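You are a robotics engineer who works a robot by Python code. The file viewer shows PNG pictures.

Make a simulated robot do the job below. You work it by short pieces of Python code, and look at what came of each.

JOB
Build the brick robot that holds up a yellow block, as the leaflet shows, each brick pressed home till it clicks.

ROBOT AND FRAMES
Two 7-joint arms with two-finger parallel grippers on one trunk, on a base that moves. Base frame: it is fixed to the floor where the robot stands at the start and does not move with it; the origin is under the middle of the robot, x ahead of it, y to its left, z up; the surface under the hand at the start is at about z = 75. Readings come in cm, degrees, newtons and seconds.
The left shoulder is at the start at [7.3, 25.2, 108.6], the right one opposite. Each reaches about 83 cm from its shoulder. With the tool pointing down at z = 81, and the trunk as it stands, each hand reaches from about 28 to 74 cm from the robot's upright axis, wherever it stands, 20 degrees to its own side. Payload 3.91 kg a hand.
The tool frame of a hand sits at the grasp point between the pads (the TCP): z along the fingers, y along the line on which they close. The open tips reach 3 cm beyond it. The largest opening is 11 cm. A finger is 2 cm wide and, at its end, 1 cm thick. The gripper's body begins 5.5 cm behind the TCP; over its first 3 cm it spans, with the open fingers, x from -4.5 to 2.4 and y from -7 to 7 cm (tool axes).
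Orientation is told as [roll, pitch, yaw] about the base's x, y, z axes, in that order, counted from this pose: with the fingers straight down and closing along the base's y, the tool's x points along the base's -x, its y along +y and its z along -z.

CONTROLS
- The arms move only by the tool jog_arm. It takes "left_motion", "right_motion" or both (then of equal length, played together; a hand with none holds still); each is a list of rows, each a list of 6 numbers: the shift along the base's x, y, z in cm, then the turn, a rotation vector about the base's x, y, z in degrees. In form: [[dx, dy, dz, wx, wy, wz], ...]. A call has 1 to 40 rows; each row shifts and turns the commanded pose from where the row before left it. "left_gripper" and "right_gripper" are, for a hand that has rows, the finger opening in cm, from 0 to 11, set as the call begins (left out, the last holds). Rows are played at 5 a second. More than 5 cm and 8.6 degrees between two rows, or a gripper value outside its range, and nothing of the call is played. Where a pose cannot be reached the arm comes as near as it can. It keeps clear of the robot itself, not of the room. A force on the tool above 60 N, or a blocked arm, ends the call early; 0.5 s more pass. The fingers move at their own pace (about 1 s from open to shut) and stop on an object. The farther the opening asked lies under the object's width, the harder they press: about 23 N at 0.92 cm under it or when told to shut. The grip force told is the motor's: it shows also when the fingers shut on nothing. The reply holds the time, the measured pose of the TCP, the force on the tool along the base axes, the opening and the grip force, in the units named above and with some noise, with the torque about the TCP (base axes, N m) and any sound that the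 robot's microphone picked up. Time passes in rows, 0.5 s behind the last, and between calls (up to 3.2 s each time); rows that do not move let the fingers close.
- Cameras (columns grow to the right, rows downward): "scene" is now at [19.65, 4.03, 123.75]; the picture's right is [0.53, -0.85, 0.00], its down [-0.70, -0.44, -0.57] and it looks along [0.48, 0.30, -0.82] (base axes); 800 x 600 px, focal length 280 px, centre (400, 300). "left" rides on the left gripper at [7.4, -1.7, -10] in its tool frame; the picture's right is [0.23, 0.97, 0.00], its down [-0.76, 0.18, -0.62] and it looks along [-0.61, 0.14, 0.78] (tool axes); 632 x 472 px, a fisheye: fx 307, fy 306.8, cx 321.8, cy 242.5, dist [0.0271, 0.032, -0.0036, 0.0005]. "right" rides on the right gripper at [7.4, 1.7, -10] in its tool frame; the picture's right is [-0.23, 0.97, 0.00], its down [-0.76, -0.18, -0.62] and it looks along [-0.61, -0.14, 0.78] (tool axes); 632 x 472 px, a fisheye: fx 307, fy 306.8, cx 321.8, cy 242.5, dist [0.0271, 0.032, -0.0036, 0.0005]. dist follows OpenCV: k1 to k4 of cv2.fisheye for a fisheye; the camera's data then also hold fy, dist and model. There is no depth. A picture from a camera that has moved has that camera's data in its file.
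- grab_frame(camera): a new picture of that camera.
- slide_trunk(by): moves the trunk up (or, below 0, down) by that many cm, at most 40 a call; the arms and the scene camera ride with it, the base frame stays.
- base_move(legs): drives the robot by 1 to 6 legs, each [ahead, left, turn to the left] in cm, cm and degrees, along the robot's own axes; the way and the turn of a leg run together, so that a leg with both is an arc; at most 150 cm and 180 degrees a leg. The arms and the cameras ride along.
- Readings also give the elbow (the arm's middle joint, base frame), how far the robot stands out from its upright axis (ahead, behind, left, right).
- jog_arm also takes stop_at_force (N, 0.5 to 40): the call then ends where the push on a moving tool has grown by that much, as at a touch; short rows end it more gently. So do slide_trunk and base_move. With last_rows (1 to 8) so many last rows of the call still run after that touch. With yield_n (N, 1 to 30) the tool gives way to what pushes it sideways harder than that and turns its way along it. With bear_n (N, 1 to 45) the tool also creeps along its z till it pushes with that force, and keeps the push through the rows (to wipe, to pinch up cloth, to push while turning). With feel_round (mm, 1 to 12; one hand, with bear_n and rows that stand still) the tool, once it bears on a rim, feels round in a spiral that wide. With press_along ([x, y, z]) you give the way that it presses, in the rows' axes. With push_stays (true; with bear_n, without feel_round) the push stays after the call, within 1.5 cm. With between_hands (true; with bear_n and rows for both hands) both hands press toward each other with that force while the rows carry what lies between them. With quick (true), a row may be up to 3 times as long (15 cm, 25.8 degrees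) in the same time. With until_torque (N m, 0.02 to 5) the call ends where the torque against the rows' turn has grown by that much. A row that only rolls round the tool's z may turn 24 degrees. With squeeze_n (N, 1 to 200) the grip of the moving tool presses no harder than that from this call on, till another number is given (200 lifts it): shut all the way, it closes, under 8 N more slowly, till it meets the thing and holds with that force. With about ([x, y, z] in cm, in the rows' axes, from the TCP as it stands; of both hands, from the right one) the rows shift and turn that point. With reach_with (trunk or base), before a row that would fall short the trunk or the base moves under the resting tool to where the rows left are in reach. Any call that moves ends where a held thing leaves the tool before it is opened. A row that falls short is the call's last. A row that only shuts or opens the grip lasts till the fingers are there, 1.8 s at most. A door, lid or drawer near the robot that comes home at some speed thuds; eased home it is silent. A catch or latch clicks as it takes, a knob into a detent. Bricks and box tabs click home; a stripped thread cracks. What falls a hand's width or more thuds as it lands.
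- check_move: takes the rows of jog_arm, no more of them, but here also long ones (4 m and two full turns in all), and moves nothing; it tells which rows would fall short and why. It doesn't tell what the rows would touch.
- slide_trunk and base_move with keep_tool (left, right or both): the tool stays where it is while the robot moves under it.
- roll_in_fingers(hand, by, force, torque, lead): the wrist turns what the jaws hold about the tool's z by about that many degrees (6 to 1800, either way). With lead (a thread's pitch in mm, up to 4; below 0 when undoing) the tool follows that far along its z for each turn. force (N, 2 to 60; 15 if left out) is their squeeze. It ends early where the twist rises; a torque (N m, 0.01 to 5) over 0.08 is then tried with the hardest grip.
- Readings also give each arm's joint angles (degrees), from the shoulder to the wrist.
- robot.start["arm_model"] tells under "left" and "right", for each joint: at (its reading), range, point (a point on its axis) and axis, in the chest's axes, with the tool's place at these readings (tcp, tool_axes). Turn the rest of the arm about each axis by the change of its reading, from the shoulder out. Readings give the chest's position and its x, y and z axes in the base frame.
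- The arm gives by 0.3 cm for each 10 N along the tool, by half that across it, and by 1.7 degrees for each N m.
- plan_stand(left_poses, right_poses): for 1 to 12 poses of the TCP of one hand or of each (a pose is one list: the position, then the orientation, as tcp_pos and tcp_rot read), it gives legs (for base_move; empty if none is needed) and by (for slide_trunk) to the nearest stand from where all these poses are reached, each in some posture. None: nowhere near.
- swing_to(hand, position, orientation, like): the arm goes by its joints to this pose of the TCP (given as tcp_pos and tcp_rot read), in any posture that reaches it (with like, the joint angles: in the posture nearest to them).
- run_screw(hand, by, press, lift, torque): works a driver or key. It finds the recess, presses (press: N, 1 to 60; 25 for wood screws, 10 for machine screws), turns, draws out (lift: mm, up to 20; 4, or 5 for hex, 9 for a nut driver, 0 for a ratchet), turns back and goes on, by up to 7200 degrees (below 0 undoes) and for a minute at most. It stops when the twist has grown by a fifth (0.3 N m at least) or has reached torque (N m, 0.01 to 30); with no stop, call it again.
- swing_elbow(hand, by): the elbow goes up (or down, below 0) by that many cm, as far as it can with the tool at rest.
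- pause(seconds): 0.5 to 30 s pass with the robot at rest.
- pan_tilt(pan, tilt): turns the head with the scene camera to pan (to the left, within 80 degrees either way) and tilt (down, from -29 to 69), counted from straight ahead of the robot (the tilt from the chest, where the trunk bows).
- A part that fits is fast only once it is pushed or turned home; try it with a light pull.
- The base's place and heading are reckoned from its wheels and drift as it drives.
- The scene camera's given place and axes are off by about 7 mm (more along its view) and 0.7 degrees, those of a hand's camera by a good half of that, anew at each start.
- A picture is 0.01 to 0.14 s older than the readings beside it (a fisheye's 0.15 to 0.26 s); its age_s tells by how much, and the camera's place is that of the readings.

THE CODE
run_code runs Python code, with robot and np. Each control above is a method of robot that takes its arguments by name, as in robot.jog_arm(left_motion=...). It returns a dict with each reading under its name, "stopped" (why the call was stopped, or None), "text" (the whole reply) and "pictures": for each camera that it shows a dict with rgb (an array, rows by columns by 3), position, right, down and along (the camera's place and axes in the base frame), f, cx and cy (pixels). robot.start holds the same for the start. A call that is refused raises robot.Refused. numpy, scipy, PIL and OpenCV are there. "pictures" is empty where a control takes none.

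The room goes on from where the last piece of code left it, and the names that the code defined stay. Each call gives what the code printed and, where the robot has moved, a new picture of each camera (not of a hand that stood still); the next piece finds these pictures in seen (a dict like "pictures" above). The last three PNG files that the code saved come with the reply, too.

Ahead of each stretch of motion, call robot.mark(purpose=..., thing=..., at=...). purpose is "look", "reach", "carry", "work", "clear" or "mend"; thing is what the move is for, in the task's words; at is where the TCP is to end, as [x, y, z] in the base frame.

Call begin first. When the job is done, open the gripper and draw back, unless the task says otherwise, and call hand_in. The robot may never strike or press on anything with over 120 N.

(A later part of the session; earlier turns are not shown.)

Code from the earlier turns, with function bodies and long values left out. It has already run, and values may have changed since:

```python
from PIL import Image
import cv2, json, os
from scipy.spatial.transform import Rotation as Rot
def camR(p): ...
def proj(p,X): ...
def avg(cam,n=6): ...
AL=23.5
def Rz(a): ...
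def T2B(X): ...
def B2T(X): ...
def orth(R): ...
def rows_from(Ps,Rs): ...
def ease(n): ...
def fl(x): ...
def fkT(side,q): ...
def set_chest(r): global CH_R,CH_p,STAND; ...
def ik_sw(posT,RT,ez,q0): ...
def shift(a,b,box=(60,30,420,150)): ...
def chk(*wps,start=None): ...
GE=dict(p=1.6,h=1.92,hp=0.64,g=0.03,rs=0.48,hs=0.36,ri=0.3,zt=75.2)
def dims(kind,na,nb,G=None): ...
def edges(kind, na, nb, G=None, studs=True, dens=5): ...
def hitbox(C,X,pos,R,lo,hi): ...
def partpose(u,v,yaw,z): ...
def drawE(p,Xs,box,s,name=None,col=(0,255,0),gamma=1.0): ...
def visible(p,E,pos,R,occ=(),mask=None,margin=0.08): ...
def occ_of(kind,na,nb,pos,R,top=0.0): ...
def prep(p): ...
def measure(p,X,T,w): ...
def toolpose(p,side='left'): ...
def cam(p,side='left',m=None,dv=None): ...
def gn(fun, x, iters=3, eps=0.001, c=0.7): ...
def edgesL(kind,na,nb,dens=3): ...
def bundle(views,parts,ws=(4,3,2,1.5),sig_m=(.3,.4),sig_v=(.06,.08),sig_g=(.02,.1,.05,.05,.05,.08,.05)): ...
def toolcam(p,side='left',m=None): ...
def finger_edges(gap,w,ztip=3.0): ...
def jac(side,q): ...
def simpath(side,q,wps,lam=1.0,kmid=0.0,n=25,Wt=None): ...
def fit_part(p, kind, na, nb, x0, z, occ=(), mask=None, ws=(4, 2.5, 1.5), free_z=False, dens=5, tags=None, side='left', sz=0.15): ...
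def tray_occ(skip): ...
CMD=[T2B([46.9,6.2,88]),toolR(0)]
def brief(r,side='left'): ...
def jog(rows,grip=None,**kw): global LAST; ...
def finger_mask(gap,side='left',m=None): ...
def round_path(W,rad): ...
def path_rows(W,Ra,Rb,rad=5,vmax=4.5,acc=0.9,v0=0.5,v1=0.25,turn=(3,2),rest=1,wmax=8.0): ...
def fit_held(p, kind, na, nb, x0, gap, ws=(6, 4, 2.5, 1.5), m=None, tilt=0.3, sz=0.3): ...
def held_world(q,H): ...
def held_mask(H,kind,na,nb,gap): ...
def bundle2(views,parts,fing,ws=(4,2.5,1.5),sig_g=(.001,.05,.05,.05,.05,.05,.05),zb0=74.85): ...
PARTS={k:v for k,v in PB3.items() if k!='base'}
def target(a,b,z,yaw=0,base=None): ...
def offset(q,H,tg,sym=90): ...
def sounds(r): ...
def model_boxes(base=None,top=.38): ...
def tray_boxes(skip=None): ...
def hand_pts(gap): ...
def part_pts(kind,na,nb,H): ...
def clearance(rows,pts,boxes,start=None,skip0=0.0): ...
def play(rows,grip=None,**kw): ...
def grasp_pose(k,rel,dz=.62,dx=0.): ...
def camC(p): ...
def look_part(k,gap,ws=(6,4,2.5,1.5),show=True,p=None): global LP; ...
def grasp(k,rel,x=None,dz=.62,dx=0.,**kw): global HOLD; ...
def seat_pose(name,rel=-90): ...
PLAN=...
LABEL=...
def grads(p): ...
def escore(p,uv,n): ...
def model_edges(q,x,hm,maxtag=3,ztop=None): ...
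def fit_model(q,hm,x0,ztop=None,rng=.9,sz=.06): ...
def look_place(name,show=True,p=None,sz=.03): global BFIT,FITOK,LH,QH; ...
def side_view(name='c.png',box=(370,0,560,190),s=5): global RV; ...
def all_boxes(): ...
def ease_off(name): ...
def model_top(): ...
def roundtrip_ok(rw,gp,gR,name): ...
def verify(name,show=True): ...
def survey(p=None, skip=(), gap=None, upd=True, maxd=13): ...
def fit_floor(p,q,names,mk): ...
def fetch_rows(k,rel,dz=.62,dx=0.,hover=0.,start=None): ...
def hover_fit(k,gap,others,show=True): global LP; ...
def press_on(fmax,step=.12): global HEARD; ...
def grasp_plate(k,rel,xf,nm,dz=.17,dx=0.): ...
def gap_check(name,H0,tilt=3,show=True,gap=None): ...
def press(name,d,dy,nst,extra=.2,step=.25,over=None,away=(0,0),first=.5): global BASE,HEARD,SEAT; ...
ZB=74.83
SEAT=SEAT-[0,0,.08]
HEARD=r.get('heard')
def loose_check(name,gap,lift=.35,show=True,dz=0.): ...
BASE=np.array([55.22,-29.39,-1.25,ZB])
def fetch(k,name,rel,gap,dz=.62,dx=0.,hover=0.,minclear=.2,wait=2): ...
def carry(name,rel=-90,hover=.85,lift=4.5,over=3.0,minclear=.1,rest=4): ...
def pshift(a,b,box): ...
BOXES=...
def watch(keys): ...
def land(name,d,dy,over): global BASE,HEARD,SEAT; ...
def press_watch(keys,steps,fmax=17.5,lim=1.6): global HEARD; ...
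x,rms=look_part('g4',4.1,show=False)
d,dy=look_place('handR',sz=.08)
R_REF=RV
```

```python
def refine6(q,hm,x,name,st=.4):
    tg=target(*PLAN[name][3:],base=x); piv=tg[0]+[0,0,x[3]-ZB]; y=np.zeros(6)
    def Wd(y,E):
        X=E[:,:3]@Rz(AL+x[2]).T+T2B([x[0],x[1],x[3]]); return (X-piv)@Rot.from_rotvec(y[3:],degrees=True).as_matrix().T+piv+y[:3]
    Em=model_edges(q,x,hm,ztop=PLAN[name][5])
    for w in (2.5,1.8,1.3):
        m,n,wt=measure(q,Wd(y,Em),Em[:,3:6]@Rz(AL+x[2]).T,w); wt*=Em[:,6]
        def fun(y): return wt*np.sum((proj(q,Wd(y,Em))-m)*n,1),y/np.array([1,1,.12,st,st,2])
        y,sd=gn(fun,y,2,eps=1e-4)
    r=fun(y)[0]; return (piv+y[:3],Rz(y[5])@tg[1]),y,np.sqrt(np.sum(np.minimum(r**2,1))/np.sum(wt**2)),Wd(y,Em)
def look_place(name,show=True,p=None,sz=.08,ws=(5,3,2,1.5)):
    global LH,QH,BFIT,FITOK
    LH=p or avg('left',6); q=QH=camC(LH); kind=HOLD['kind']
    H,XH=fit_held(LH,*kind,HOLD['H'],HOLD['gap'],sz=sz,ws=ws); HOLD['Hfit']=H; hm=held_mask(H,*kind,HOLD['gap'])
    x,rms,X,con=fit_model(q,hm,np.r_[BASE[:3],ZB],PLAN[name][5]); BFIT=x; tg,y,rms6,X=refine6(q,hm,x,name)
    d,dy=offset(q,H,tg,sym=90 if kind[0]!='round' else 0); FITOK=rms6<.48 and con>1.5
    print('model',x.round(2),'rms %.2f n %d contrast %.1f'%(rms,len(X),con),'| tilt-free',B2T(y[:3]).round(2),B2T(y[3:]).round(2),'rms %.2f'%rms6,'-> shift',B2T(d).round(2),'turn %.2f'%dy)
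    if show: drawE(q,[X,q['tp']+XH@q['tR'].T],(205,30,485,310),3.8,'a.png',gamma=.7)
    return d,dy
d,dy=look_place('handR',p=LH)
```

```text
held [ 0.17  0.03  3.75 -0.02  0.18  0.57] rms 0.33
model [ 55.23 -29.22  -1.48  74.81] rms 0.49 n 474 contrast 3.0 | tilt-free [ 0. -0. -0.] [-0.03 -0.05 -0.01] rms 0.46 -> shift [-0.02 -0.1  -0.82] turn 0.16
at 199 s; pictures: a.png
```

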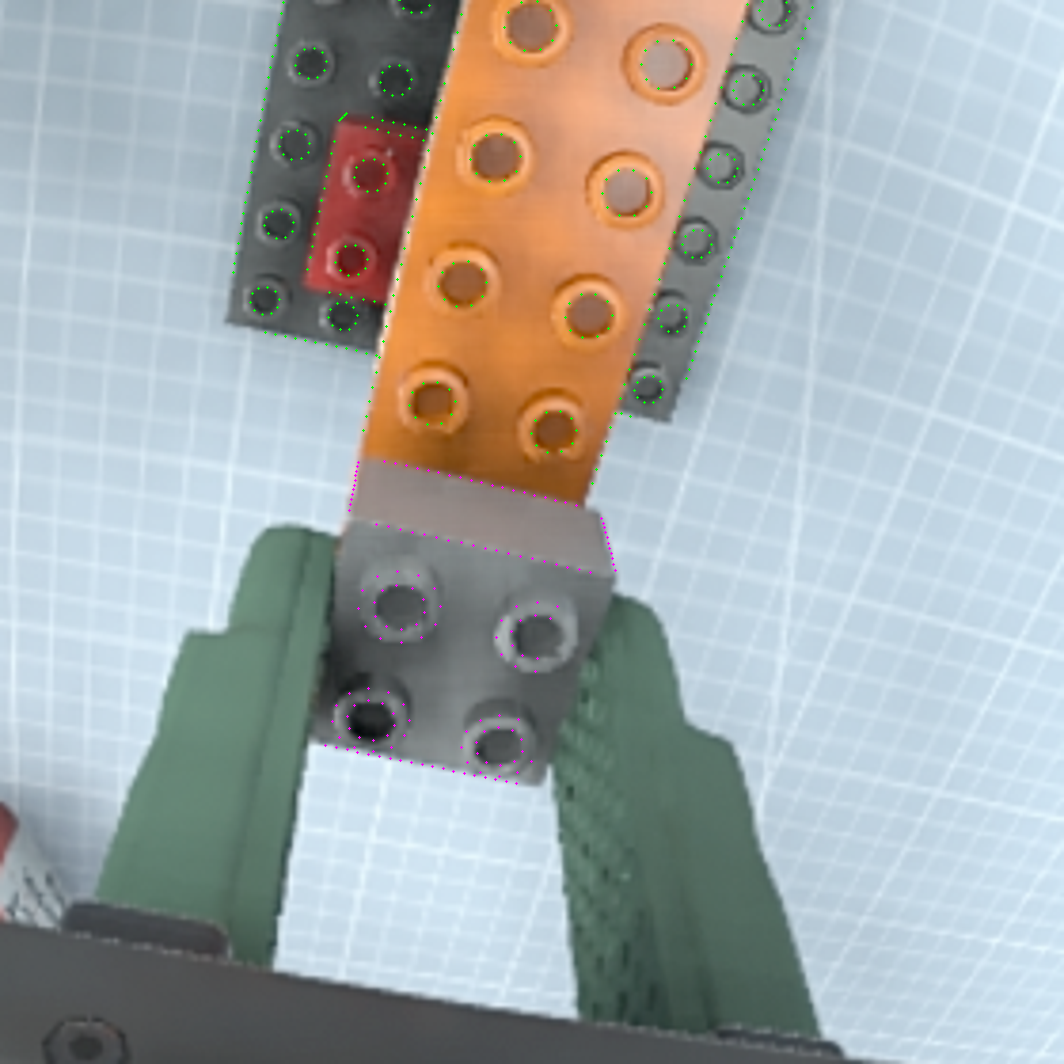

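```python
BOXES['armL']=(478,108,514,138)
land('handR',d,dy,.25); w=watch(['armL','footL']); dv=verify('handR',show=False)
if not HEARD and np.hypot(*dv[:2])<.07 and dv[2]>-.4 and max(np.abs(v).max() for v in w.values())<1.6:
    press_watch(['armL','footL'],[.25,.12,.1,.1]); dv=verify('handR',show=False)
side_view(box=(380,0,560,160),s=5)
```

```text
t 200.9 T[ 55.23 -35.91  88.53] yaw -91.2 err [ 0.19 -0.12  0.62] [-0.2  0.  -0.1] F[-1.6  0.7 13. ] Tq[-0.04  0.13  0.  ] gap 3.06 grip 23.4 q[115  -8 -83  65  81 -95 -19] chest 109.5  {'left_mean force': [-1.45, -0.34, 14.05], 'right_mean force': [-0.02, 0.26, -0.44]}
   watch {'armL': [-0.13, 0.58], 'footL': [0.03, 0.29]} mat [-0.6   0.08]
held [0.16 0.03 3.77 0.   0.13 0.04] rms 0.37
verify: slip px [-0. -0.] left to go [-0.04 -0.07 -0.29] turn 0.07 model [ 55.21 -29.31  -1.66  74.51] rms 0.55 heard None
at 201 s; pictures: scene, left, c.png
```

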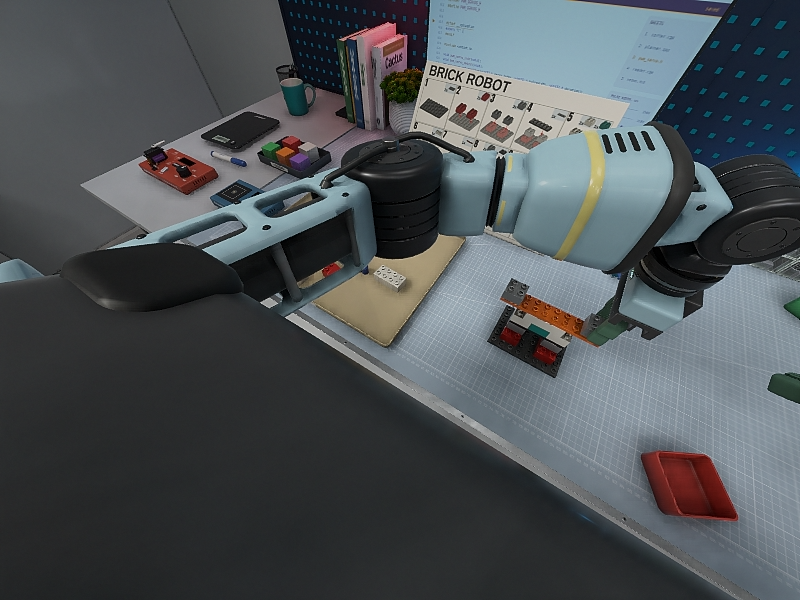

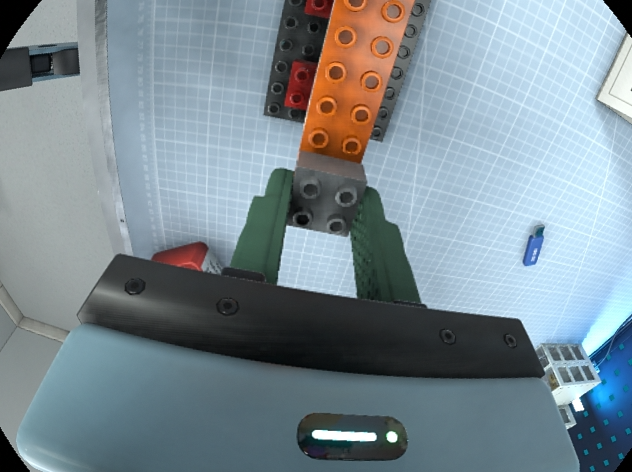

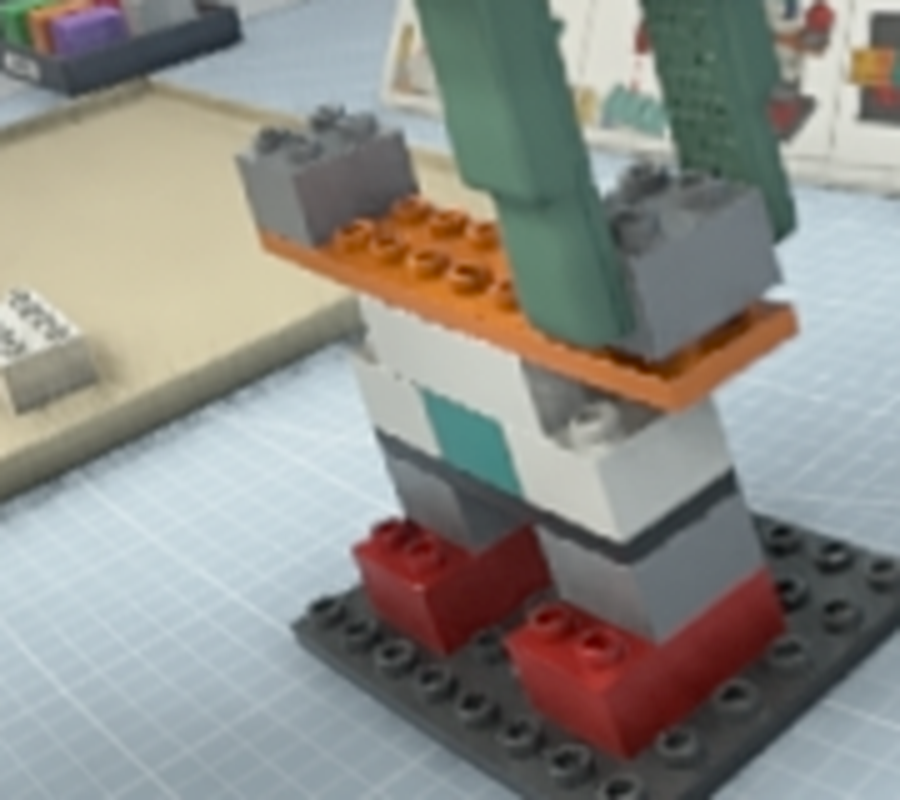

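```python
def offset_now(name,dzg,show=True,st=.8):
    p=avg('left',8); q=camC(p); q['position']=q['position']+[0,0,dzg]; q['tp']=q['tp']+[0,0,dzg]; kind=HOLD['kind']
    H,XH=fit_held(p,*kind,HOLD['H'],HOLD['gap'],sz=.08,ws=(3,2,1.5)); hm=held_mask(H,*kind,HOLD['gap'])
    x,rms,X,con=fit_model(q,hm,BFIT,PLAN[name][5],rng=.45,sz=.15); tg,y,rms6,X=refine6(q,hm,x,name,st); d,dy=offset(q,H,tg,sym=90 if kind[0]!='round' else 0)
    print('model',x.round(2),'tilt-free',B2T(y[:3]).round(2),B2T(y[3:]).round(2),'rms %.2f'%rms6,'-> left',B2T(d).round(3),'turn %.2f'%dy)
    if show: drawE(q,[X,q['tp']+XH@q['tR'].T],(255,70,405,250),6,'a.png',gamma=.7)
    return d,dy
d,dy=offset_now('handR',.6)
```

```text
held [ 0.17  0.03  3.75 -0.02  0.18  0.57] rms 0.37
model [ 55.21 -29.31  -1.68  74.85] tilt-free [ 0.01 -0.01 -0.02] [0.38 0.01 0.13] rms 0.49 -> left [-0.028 -0.082 -0.321] turn 0.18
at 201 s; pictures: a.png
```

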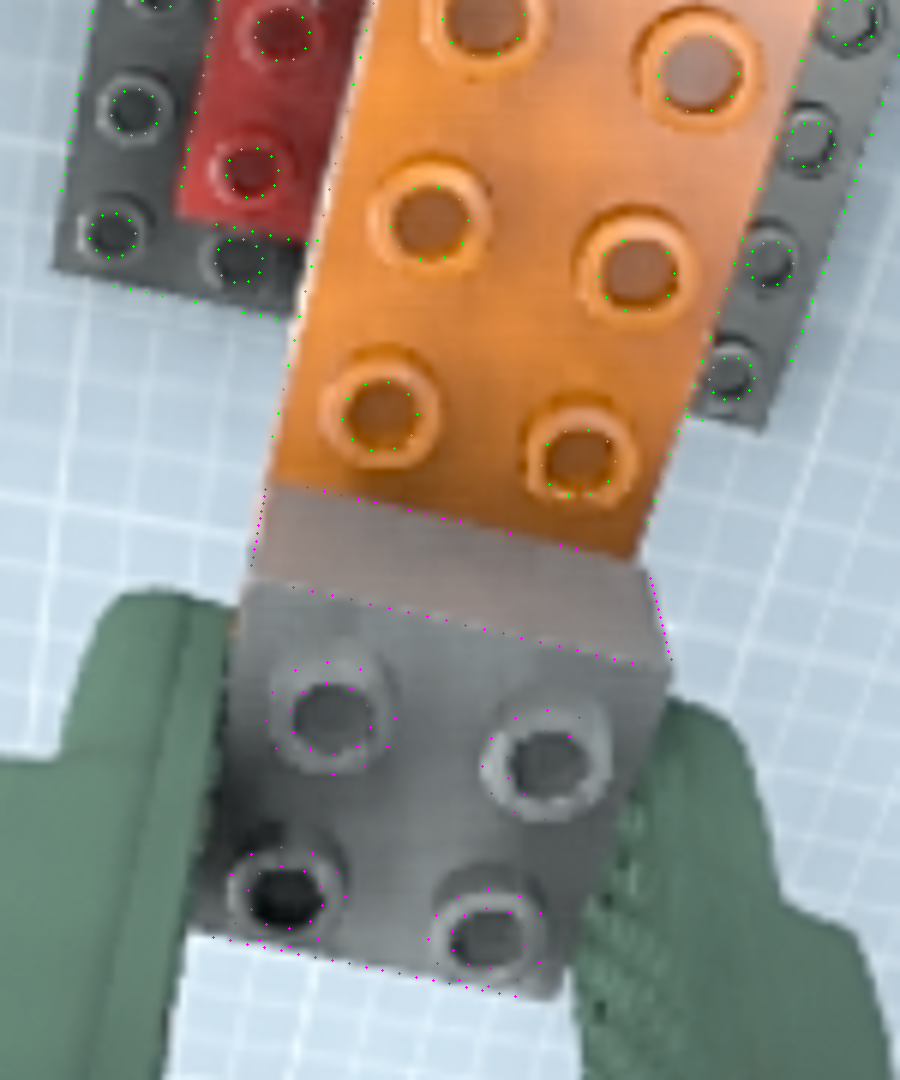

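```python
RDV=np.zeros(6)
def finger_occ(q,gap,m=.06):
    out=[]
    for s in (-1,1):
        for z0,z1,th in ((.5,3.05,1.0),(-5.5,.7,1.7)):
            ys=sorted([s*gap/2,s*(gap/2+th+m)]); out.append((q['tp'],q['tR'],np.array([-1-m,ys[0],z0]),np.array([1+m,ys[1],z1])))
    return out
def rcam(p,dv,piv):
    q=cam(p,'right'); D=Rot.from_rotvec(dv[3:],degrees=True).as_matrix(); M=D@camR(q); q.update(position=D@(q['position']-piv)+piv+dv[:3],right=M[:,0],down=M[:,1],along=M[:,2]); return q
def fit_right(p,x,Tm,occ,coarse=True):
    # Tm: function mapping rigid-model points to the (tilt-refined) model; returns right camera registered to that model
    piv=T2B([55.2,-29.3,83]); dv=RDV.copy(); Wd=lambda E:Tm(E[:,:3]@Rz(AL+x[2]).T+T2B([x[0],x[1],x[3]]))
    def get(dv):
        q=rcam(p,dv,piv); Em=model_edges(q,x,None,maxtag=2); X=Wd(Em); ok=np.ones(len(X),bool)
        for o in occ: ok&=~hitbox(q['position'],X,*o)
        return q,X[ok],Em[ok,3:6]@Rz(AL+x[2]).T
    if coarse:
        grads(p); q,X,T=get(dv); uv=proj(q,X); t=proj(q,X+.02*T)-uv; t/=np.linalg.norm(t,axis=1,keepdims=True); n=np.stack([-t[:,1],t[:,0]],1)
        gs=np.arange(-1.2,1.21,.08); S=np.array([a*q['right']+b*q['down'] for a in gs for b in gs]); sc=escore(p,proj(q,X[None]+S[:,None]),n[None]); dv[:3]-=S[sc.argmax()]
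    d0=dv.copy()
    for w in (2.5,1.8,1.3):
        q,X,T=get(dv); m,n,wt=measure(q,X,T,w)
        def fun(dv): return wt*np.sum((proj(rcam(p,dv,piv),X)-m)*n,1),(dv-d0)/np.array([1,1,1,1.5,1.5,1.5])
        dv,sd=gn(fun,dv,2,eps=1e-4,c=.5)
    r=fun(dv)[0]; return rcam(p,dv,piv),dv,np.sqrt(np.sum(np.minimum(r**2,1))/np.sum(wt**2)),X
def cyl_edges(campos,pos,R,r,H):
    c=(campos-pos)@R; a=np.arctan2(c[1],c[0]); b=np.arccos(r/np.hypot(c[0],c[1])); out=[]
    for s in (-1,1):
        e=np.array([np.cos(a+s*b),np.sin(a+s*b),0]); n=c/np.linalg.norm(c)
        for z in np.linspace(.15,H-.15,10): out.append(np.r_[r*e+[0,0,z],0,0,1,n,n,2])
    return np.array(out)
def look2(name,dzg=0.,show=True,sz=.15,x0=None):
    global LH,QH,BFIT,FITOK,RDV,RV
    LH=avg('left',6); RV=avg('right',6); q=QH=camC(LH); q['position']=q['position']+[0,0,dzg]; q['tp']=q['tp']+[0,0,dzg]; kind=HOLD['kind']; gap=HOLD['gap']
    H,XH=fit_held(LH,*kind,HOLD['H'],gap,sz=.06,ws=(5,3,2,1.5) if x0 is None else (3,2,1.5)); hm=held_mask(H,*kind,gap)
    x,rms,X,con=fit_model(q,hm,np.r_[BASE[:3],ZB],PLAN[name][5],sz=.12); BFIT=x; tg,y,rms6,X=refine6(q,hm,x,name,.6)
    piv=tg[0]-y[:3]; Tm=lambda P:(P-piv)@Rot.from_rotvec(y[3:],degrees=True).as_matrix().T+piv+y[:3]
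    d1,dy1=offset(q,H,tg,sym=90 if kind[0]!='round' else 0); fo=finger_occ(q,gap)
    qr,RDV,rmsr,Xr=fit_right(RV,x,Tm,fo+[occ_of(*kind,*held_world(q,H),top=.4)])
    mo=[(o[0]+[0,0,x[3]-ZB],)+o[1:] for o in model_boxes(x,top=.25).values()]
    qt=toolcam(LH); mask=finger_mask(gap); E0=edgesL(*kind,6)[0]; Rp=HOLD['H'][1]; h=np.r_[H[0],Rot.from_matrix(H[1]@Rp.T).as_rotvec(degrees=True)]; h0=np.r_[HOLD['H'][0],0,0,0]
    ps=lambda h:(h[:3],Rot.from_rotvec(h[3:],degrees=True).as_matrix()@Rp)
    for w in (2.2,1.6,1.3):
        pos,R=ps(h); wp,wR=held_world(q,(pos,R)); EL=ER=E0
        if kind[0]=='round': A,_,Ht=dims(*kind); A=GE.get('rr',A); EL=np.vstack([E0,cyl_edges(qt['position'],pos,R,A,Ht)]); ER=np.vstack([E0,cyl_edges(qr['position'],wp,wR,A,Ht)])
        ok,X1,_=visible(qt,EL,pos,R,(),mask); m1,n1,w1=measure(qt,X1[ok],EL[ok,3:6]@R.T,min(w,1.6)); w1*=np.where(EL[ok,12]>=3,.7,1); E1=EL[ok,:3]
        ok,X2,_=visible(qr,ER,wp,wR,fo+mo); ok&=ER[:,12]<3; m2,n2,w2=measure(qr,X2[ok],ER[ok,3:6]@wR.T,w); E2=ER[ok,:3]
        def fun(h):
            pos,R=ps(h); wp,wR=held_world(q,(pos,R))
            return np.r_[.7*w1*np.sum((proj(qt,E1@R.T+pos)-m1)*n1,1),w2*np.sum((proj(qr,E2@wR.T+wp)-m2)*n2,1)],(h-h0)/np.array([1,.3,sz,.3,.3,1 if kind[0]!='round' else .01])
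        h,sd=gn(fun,h,2,eps=1e-4)
    H=ps(h); HOLD['Hfit']=H; d,dy=offset(q,H,tg,sym=90 if kind[0]!='round' else 0); r=fun(h)[0]; FITOK=rms6<.53 and con>1.5
    print('model',x.round(2),'tilt',B2T(y[3:]).round(2),'rms %.2f con %.1f | right rms %.2f'%(rms6,con,rmsr),'| held2',h.round(2),'n',len(E1),len(E2),'rms %.2f'%np.sqrt(np.mean(np.minimum(r[len(E1):]**2,1))))
    print('   one camera',B2T(d1).round(3),'  two cameras',B2T(d).round(3),'turn %.2f'%dy)
    if show:
        wp,wR=held_world(q,H); a=drawE(q,[X,E1@wR.T+wp],(235,50,435,290),3.6,gamma=.7); c=proj(qr,wp).astype(int); b=drawE(qr,[Xr,E2@wR.T+wp],(c[0]-55,c[1]-80,c[0]+55,c[1]+40),7.2,gamma=.7).rotate(180)
        im=Image.new('RGB',(a.width+b.width,a.height)); im.paste(a,(0,0)); im.paste(b,(a.width,0)); im.save('a.png')
    return d,dy
d,dy=look2('handR',.6); print(RDV)
```

```text
held [ 0.18  0.02  3.75 -0.01  0.17  0.55] rms 0.39
model [ 55.21 -29.31  -1.67  74.85] tilt [0.37 0.01 0.12] rms 0.49 con 3.0 | right rms 0.32 | held2 [ 0.19  0.01  3.71 -0.04  0.06  0.71] n 158 83 rms 0.32
   one camera [-0.026 -0.086 -0.33 ]   two cameras [-0.014 -0.104 -0.362] turn 0.32
[-0.289  0.078  0.591  0.259 -0.527  0.052]
at 201 s; pictures: a.png
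```

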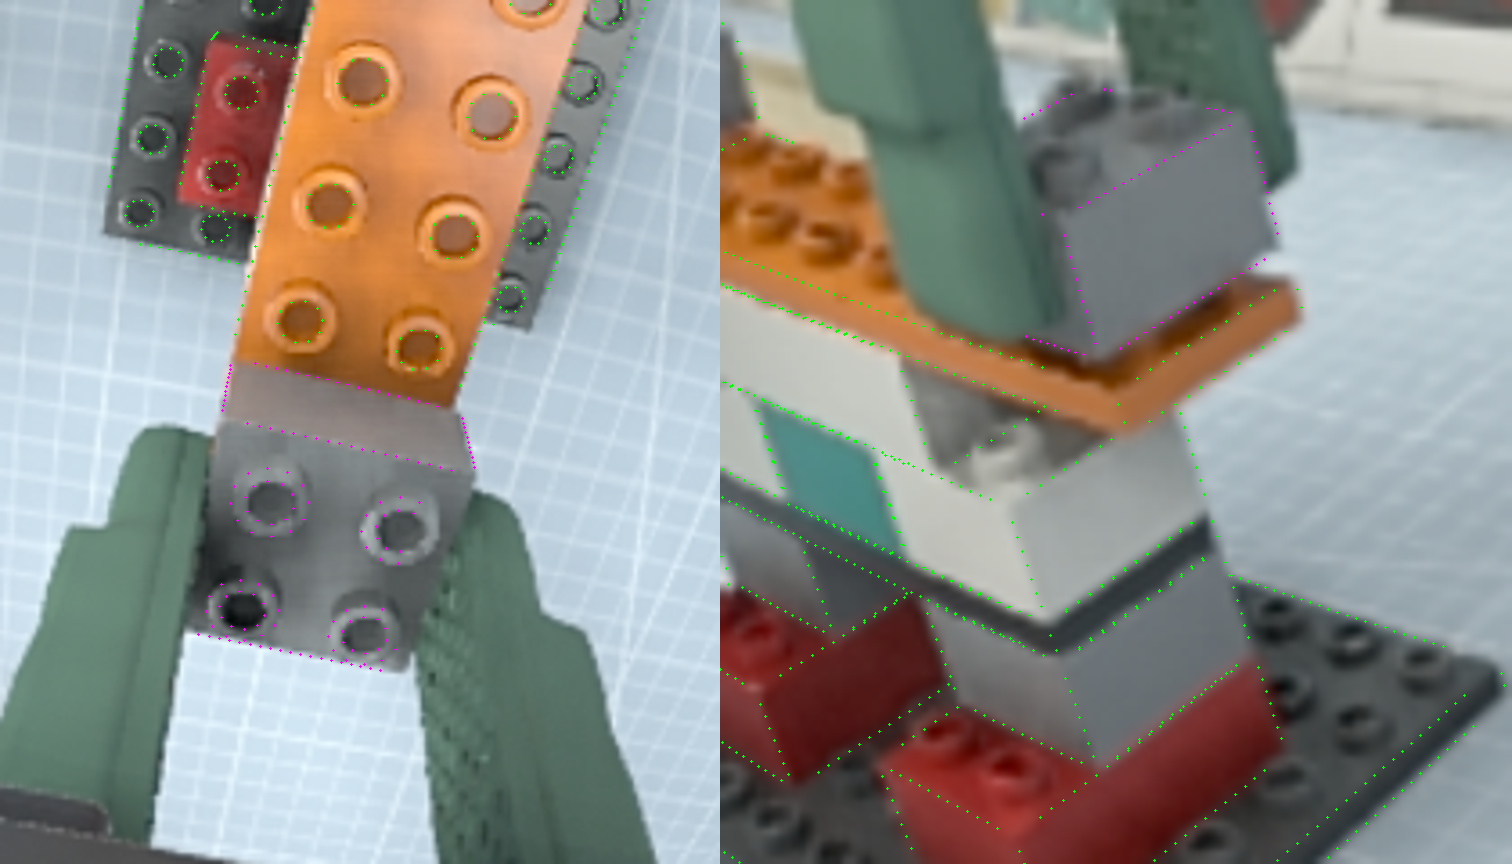

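```python
robot.mark(purpose='mend',thing=LABEL['handR']+', centre it on the studs',at=fl(SEAT))
up=SEAT[2]+.68-CMD[0][2]; sh=T2B([-.01,-.07,0])
play([[0,0,up*.4,0,0,0]]*2+[[float(sh[0]),float(sh[1]),up*.2,0,0,.15]]+[[0.]*6]*4)
d,dy=look2('handR'); R_REF=RV
```

```text
t 202.4 T[ 55.35 -35.81  88.87] yaw -91.2 err [0.32 0.05 0.03] [-0.1   0.1  -0.25] F[ 0.4  0.2 -1. ] Tq[-0.09  0.03  0.01] gap 3.06 grip 22.5 q[115  -8 -82  65  81 -95 -19] chest 109.5  {'left_mean force': [-0.01, 0.05, -1.22], 'right_mean force': [0.07, -0.28, 0.05]}
held [ 0.17  0.03  3.75 -0.    0.16  0.62] rms 0.33
model [ 55.22 -29.56  -1.19  75.07] tilt [-0.7  -0.33 -0.23] rms 0.47 con 2.5 | right rms 0.30 | held2 [ 0.09  0.06  3.88 -0.07  0.09  0.05] n 158 87 rms 0.31
   one camera [-0.002 -0.2   -0.276]   two cameras [-0.037 -0.121 -0.146] turn -0.30
at 202 s; pictures: scene, left, a.png
```

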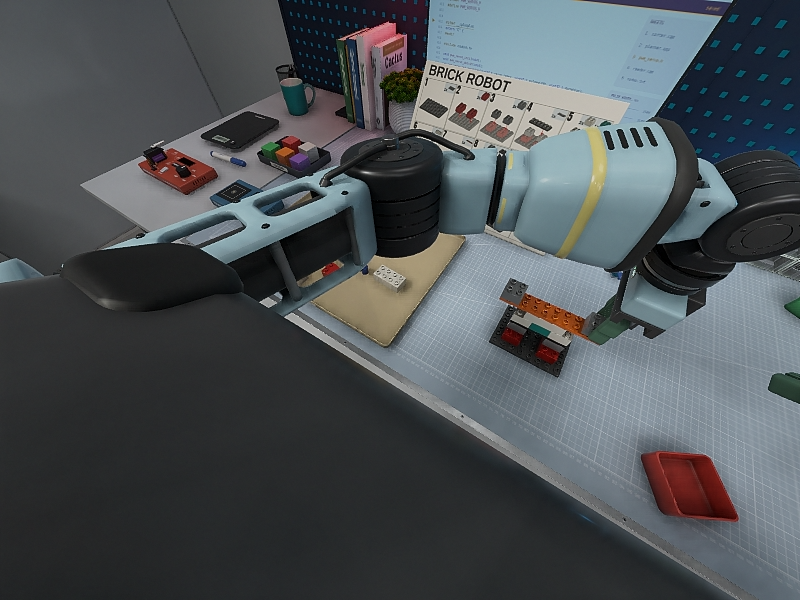

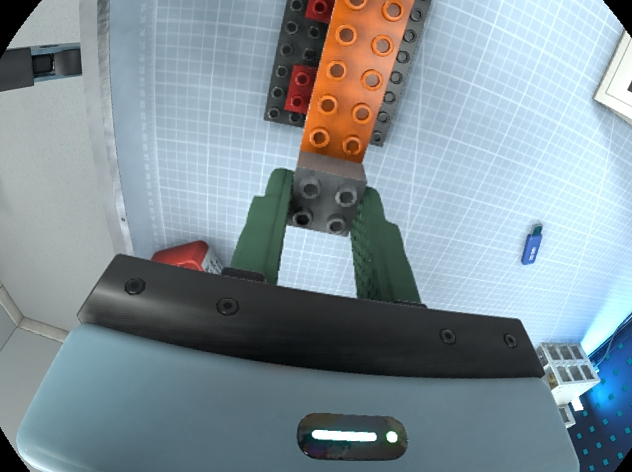

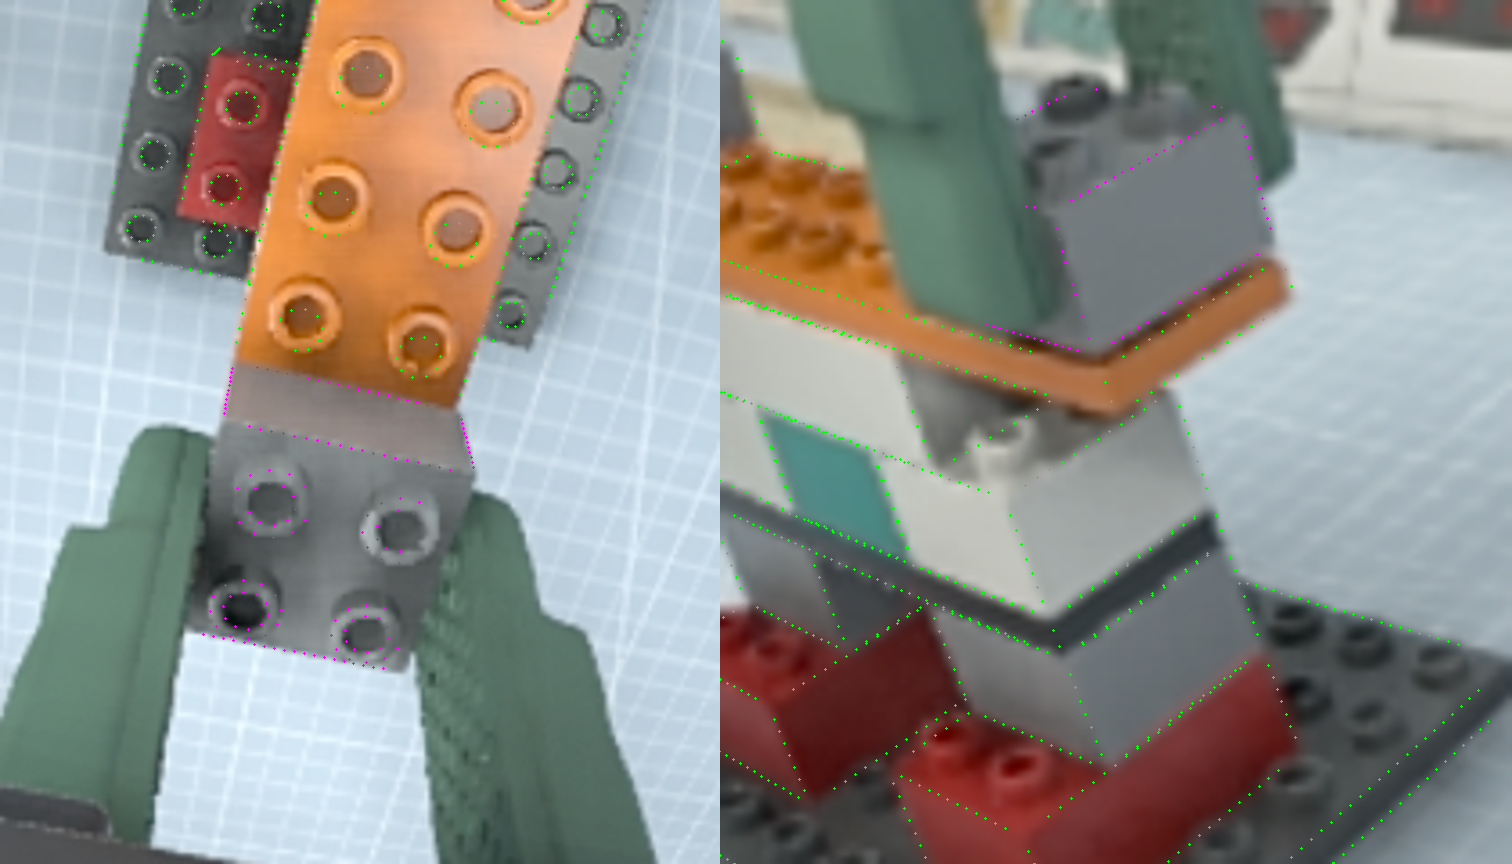

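```python
robot.mark(purpose='work',thing=LABEL['handR']+', pressed home',at=fl(SEAT))
sh=T2B([.0,.07,0]); dn=CMD[0][2]-(SEAT[2]+.15)
play([[float(sh[0]),float(sh[1]),-dn/3,0,0,0]]+[[0,0,-dn/3,0,0,0]]*2+[[0.]*6]*3)
d,dy=look2('handR',.2); R_REF=RV; side_view(box=(380,0,560,160),s=5)
```

```text
t 203.7 T[ 55.21 -35.86  88.37] yaw -91.2 err [ 0.18 -0.07  0.06] [ 0.1  -0.   -0.25] F[-0.1  0.1  0.3] Tq[ 0.08  0.01 -0.01] gap 3.06 grip 23.0 q[114  -8 -83  65  81 -95 -19] chest 109.5  {'left_mean force': [-0.37, -0.3, 0.53], 'right_mean force': [0.11, -0.07, 0.17]}
held [0.17 0.03 3.75 0.01 0.15 0.64] rms 0.34
model [ 55.24 -29.22  -1.53  74.97] tilt [-0.09 -0.   -0.04] rms 0.50 con 2.9 | right rms 0.30 | held2 [ 0.18  0.03  3.72 -0.    0.03  0.6 ] n 158 80 rms 0.27
   one camera [ 0.004 -0.008 -0.17 ]   two cameras [ 0.005 -0.019 -0.198] turn 0.19
at 204 s; pictures: scene, left, a.png, c.png
```

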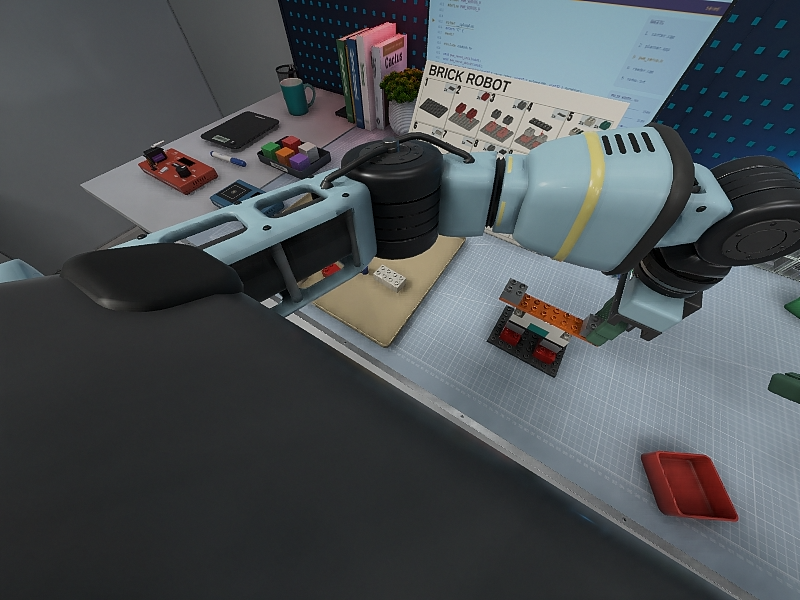

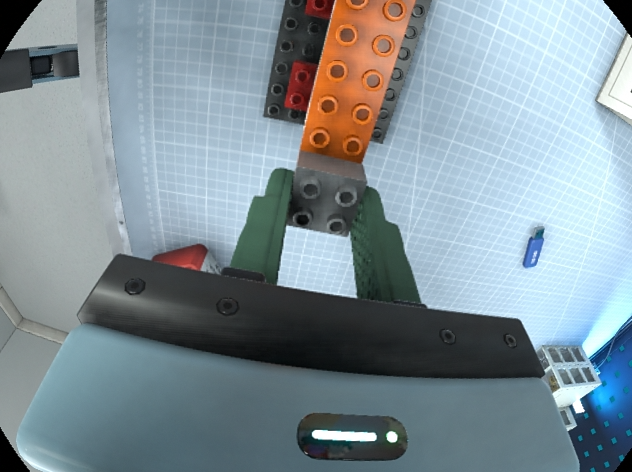

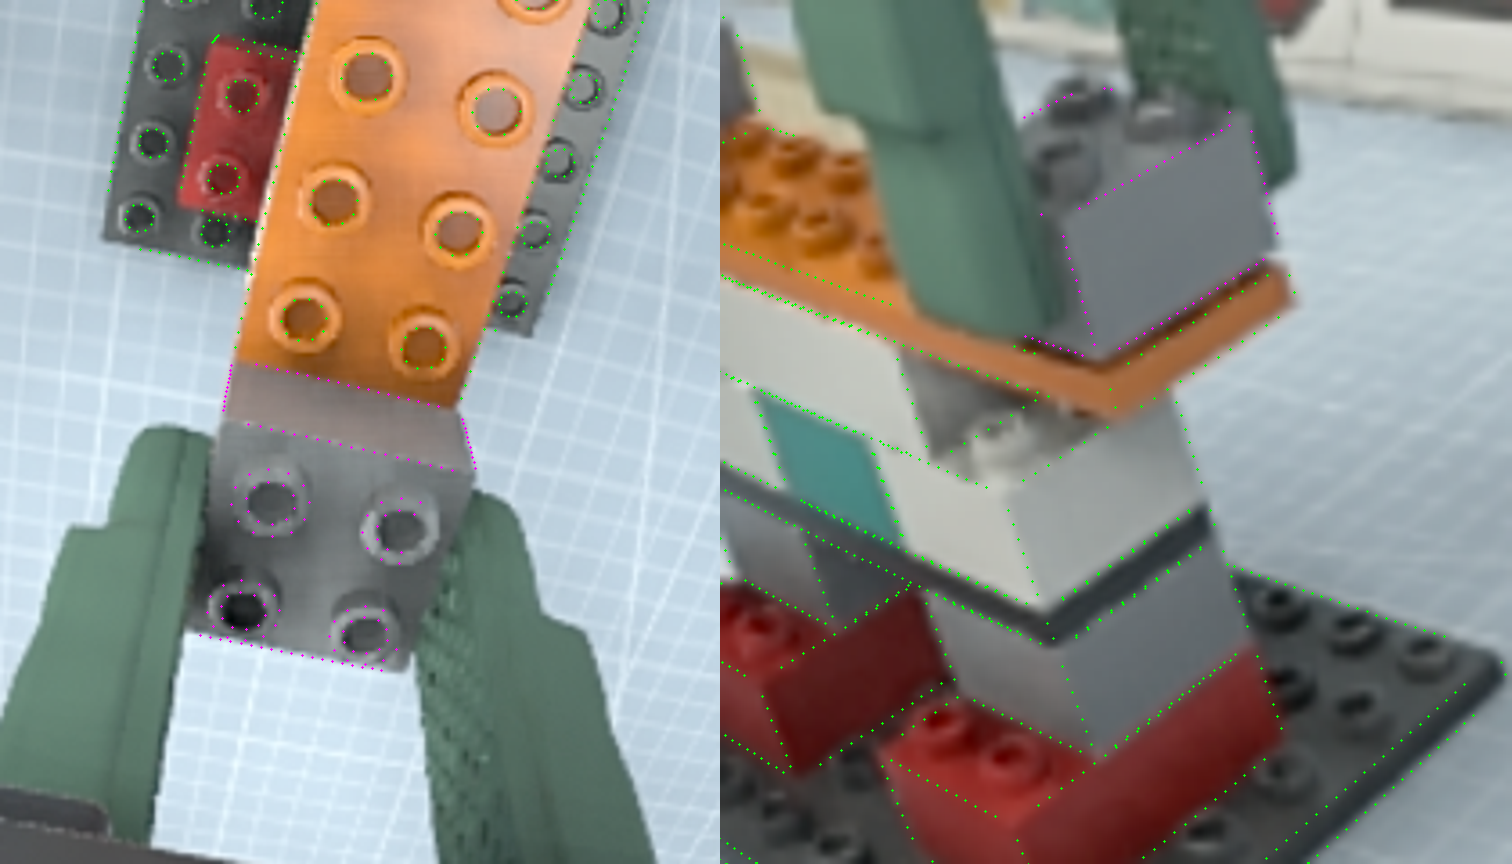

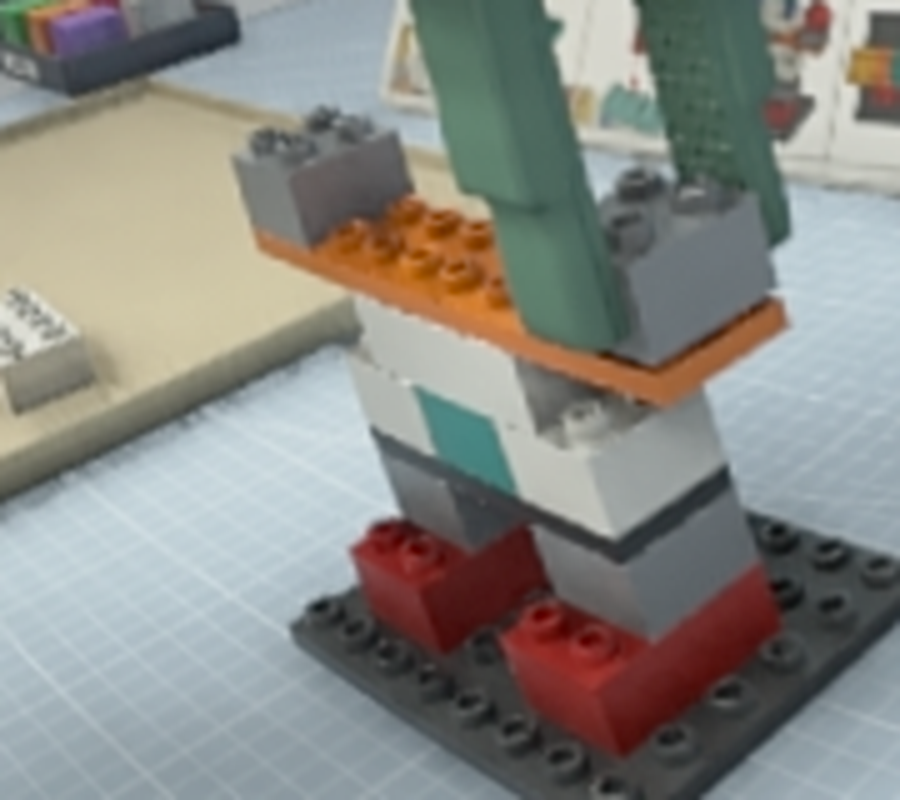

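```python
SEAT=CMD[0]+[0,0,-.2]; sh=T2B([-.02,.04,0])
r=play([[float(sh[0])/3,float(sh[1])/3,-.19,0,0,0]]*3+[[0.]*6]*2); HEARD=r.get('heard'); w=watch(['armL','footL'])
if not HEARD and max(np.abs(v).max() for v in w.values())<1.6: press_watch(['armL','footL'],[.15,.12,.1],fmax=15.5)
d,dy=look2('handR',SEAT[2]-CMD[0][2]); print(HEARD)
```

```text
t 204.8 T[ 55.18 -35.7   88.31] yaw -91.2 err [0.17 0.05 0.57] [-0.   -0.1  -0.25] F[-0.8  1.3  9.9] Tq[ 0.06 -0.01 -0.02] gap 3.06 grip 22.6 q[114  -8 -83  66  81 -95 -19] chest 109.5  {'left_mean force': [0.1, 0.67, 10.0], 'right_mean force': [0.11, -0.5, 0.38]}
   watch {'armL': [0.39, 0.03], 'footL': [0.56, 0.02]} mat [-0.33 -0.02]
t 205.5 T[ 55.25 -35.67  88.13] yaw -91.2 err [0.24 0.08 0.54] [-0.   -0.1  -0.25] F[-0.2  1.  10.2] Tq[ 0.04  0.02 -0.05] gap 3.06 grip 23.0 q[114  -8 -83  66  80 -95 -19] chest 109.5  {'left_mean force': [-0.27, 0.98, 10.56], 'right_mean force': [-0.67, 0.16, -0.3], 'heard': 'click'}
   watch {'armL': [0.38, 0.01], 'footL': [0.55, -0.0]} mat [-0.34  0.  ]
held [0.17 0.03 3.75 0.01 0.09 0.71] rms 0.36
model [ 55.23 -29.18  -1.68  74.79] tilt [ 0.08  0.21 -0.06] rms 0.42 con 3.0 | right rms 0.31 | held2 [ 0.15  0.03  3.78 -0.    0.06  0.71] n 158 82 rms 0.23
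   one camera [ 0.013 -0.014 -0.023]   two cameras [0.01  0.005 0.012] turn 0.14
click
at 206 s; pictures: scene, a.png
```

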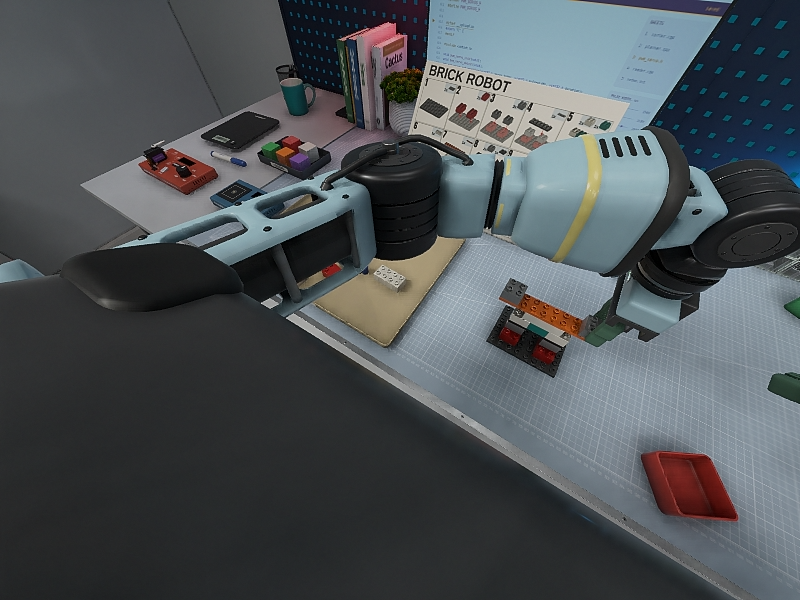

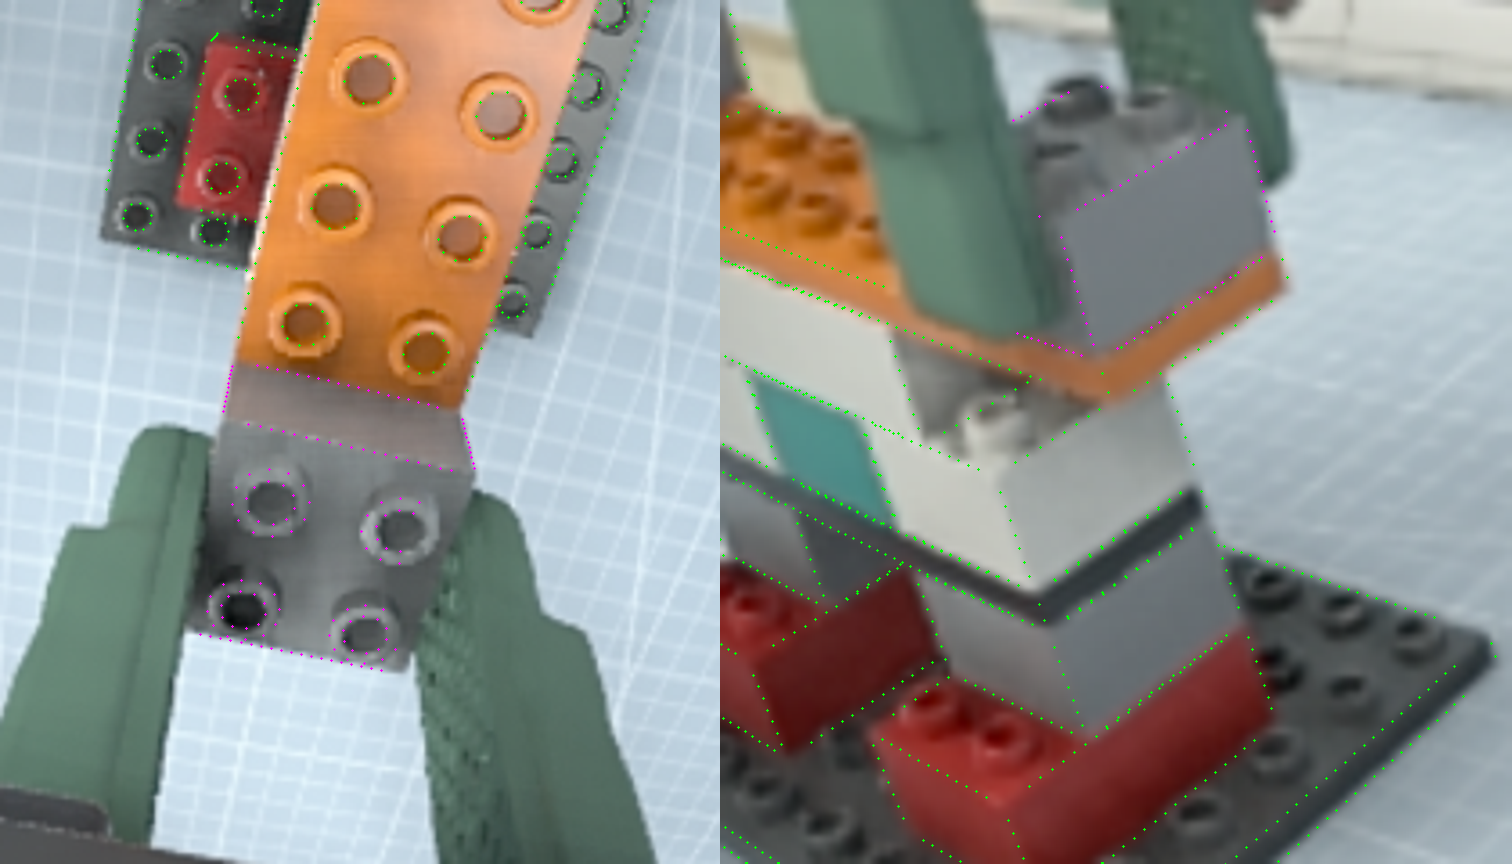

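```python
BASE=np.r_[BFIT[:3],ZB]
ease_off('handR'); fetch('blk2','neck',-90,4.1,dz=.33,hover=2.8); xf,nm=hover_fit('blk2',4.1,['w2','yel','slope','b2'])
```

```text
t 206.1 T[ 55.25 -35.66  88.14] yaw -91.2 err [0.22 0.13 0.  ] [ 0.    0.   -0.25] F[-0.3  0.   1.6] Tq[-0.01 -0.03 -0.01] gap 3.06 grip 23.4 q[114  -8 -83  66  80 -95 -19] chest 109.5  
24 clear [('handR', 0.45), ('w2', 1.11), ('arms', 1.15), ('handL', 1.31)] every row is in reach
t 211.5 T[47.86 17.48 81.27] yaw -90.6 err [ 0.2  -0.06 -0.02] [-0.2  -0.2  -0.05] F[ 0.2  0.1 -0.3] Tq[ 0.01 -0.02  0.  ] gap 4.03 grip 0.1 q[ 99  76 -79 109  82 -82 -58] chest 109.4  {'left_mean force': [-0.02, 0.24, 0.07], 'right_mean force': [0.09, -0.16, -0.57]}
floor 75.163 +- 0.030 rms 0.28 {'blk2': [-0.03, 0.04, 0.72], 'w2': [-0.06, 0.01, 0.14], 'yel': [-0.13, -0.06, -0.16], 'slope': [-0.19, -0.11, -0.14], 'b2': [0.0, 0.0, 0.0]}
at 212 s; pictures: scene, left, a.png
```

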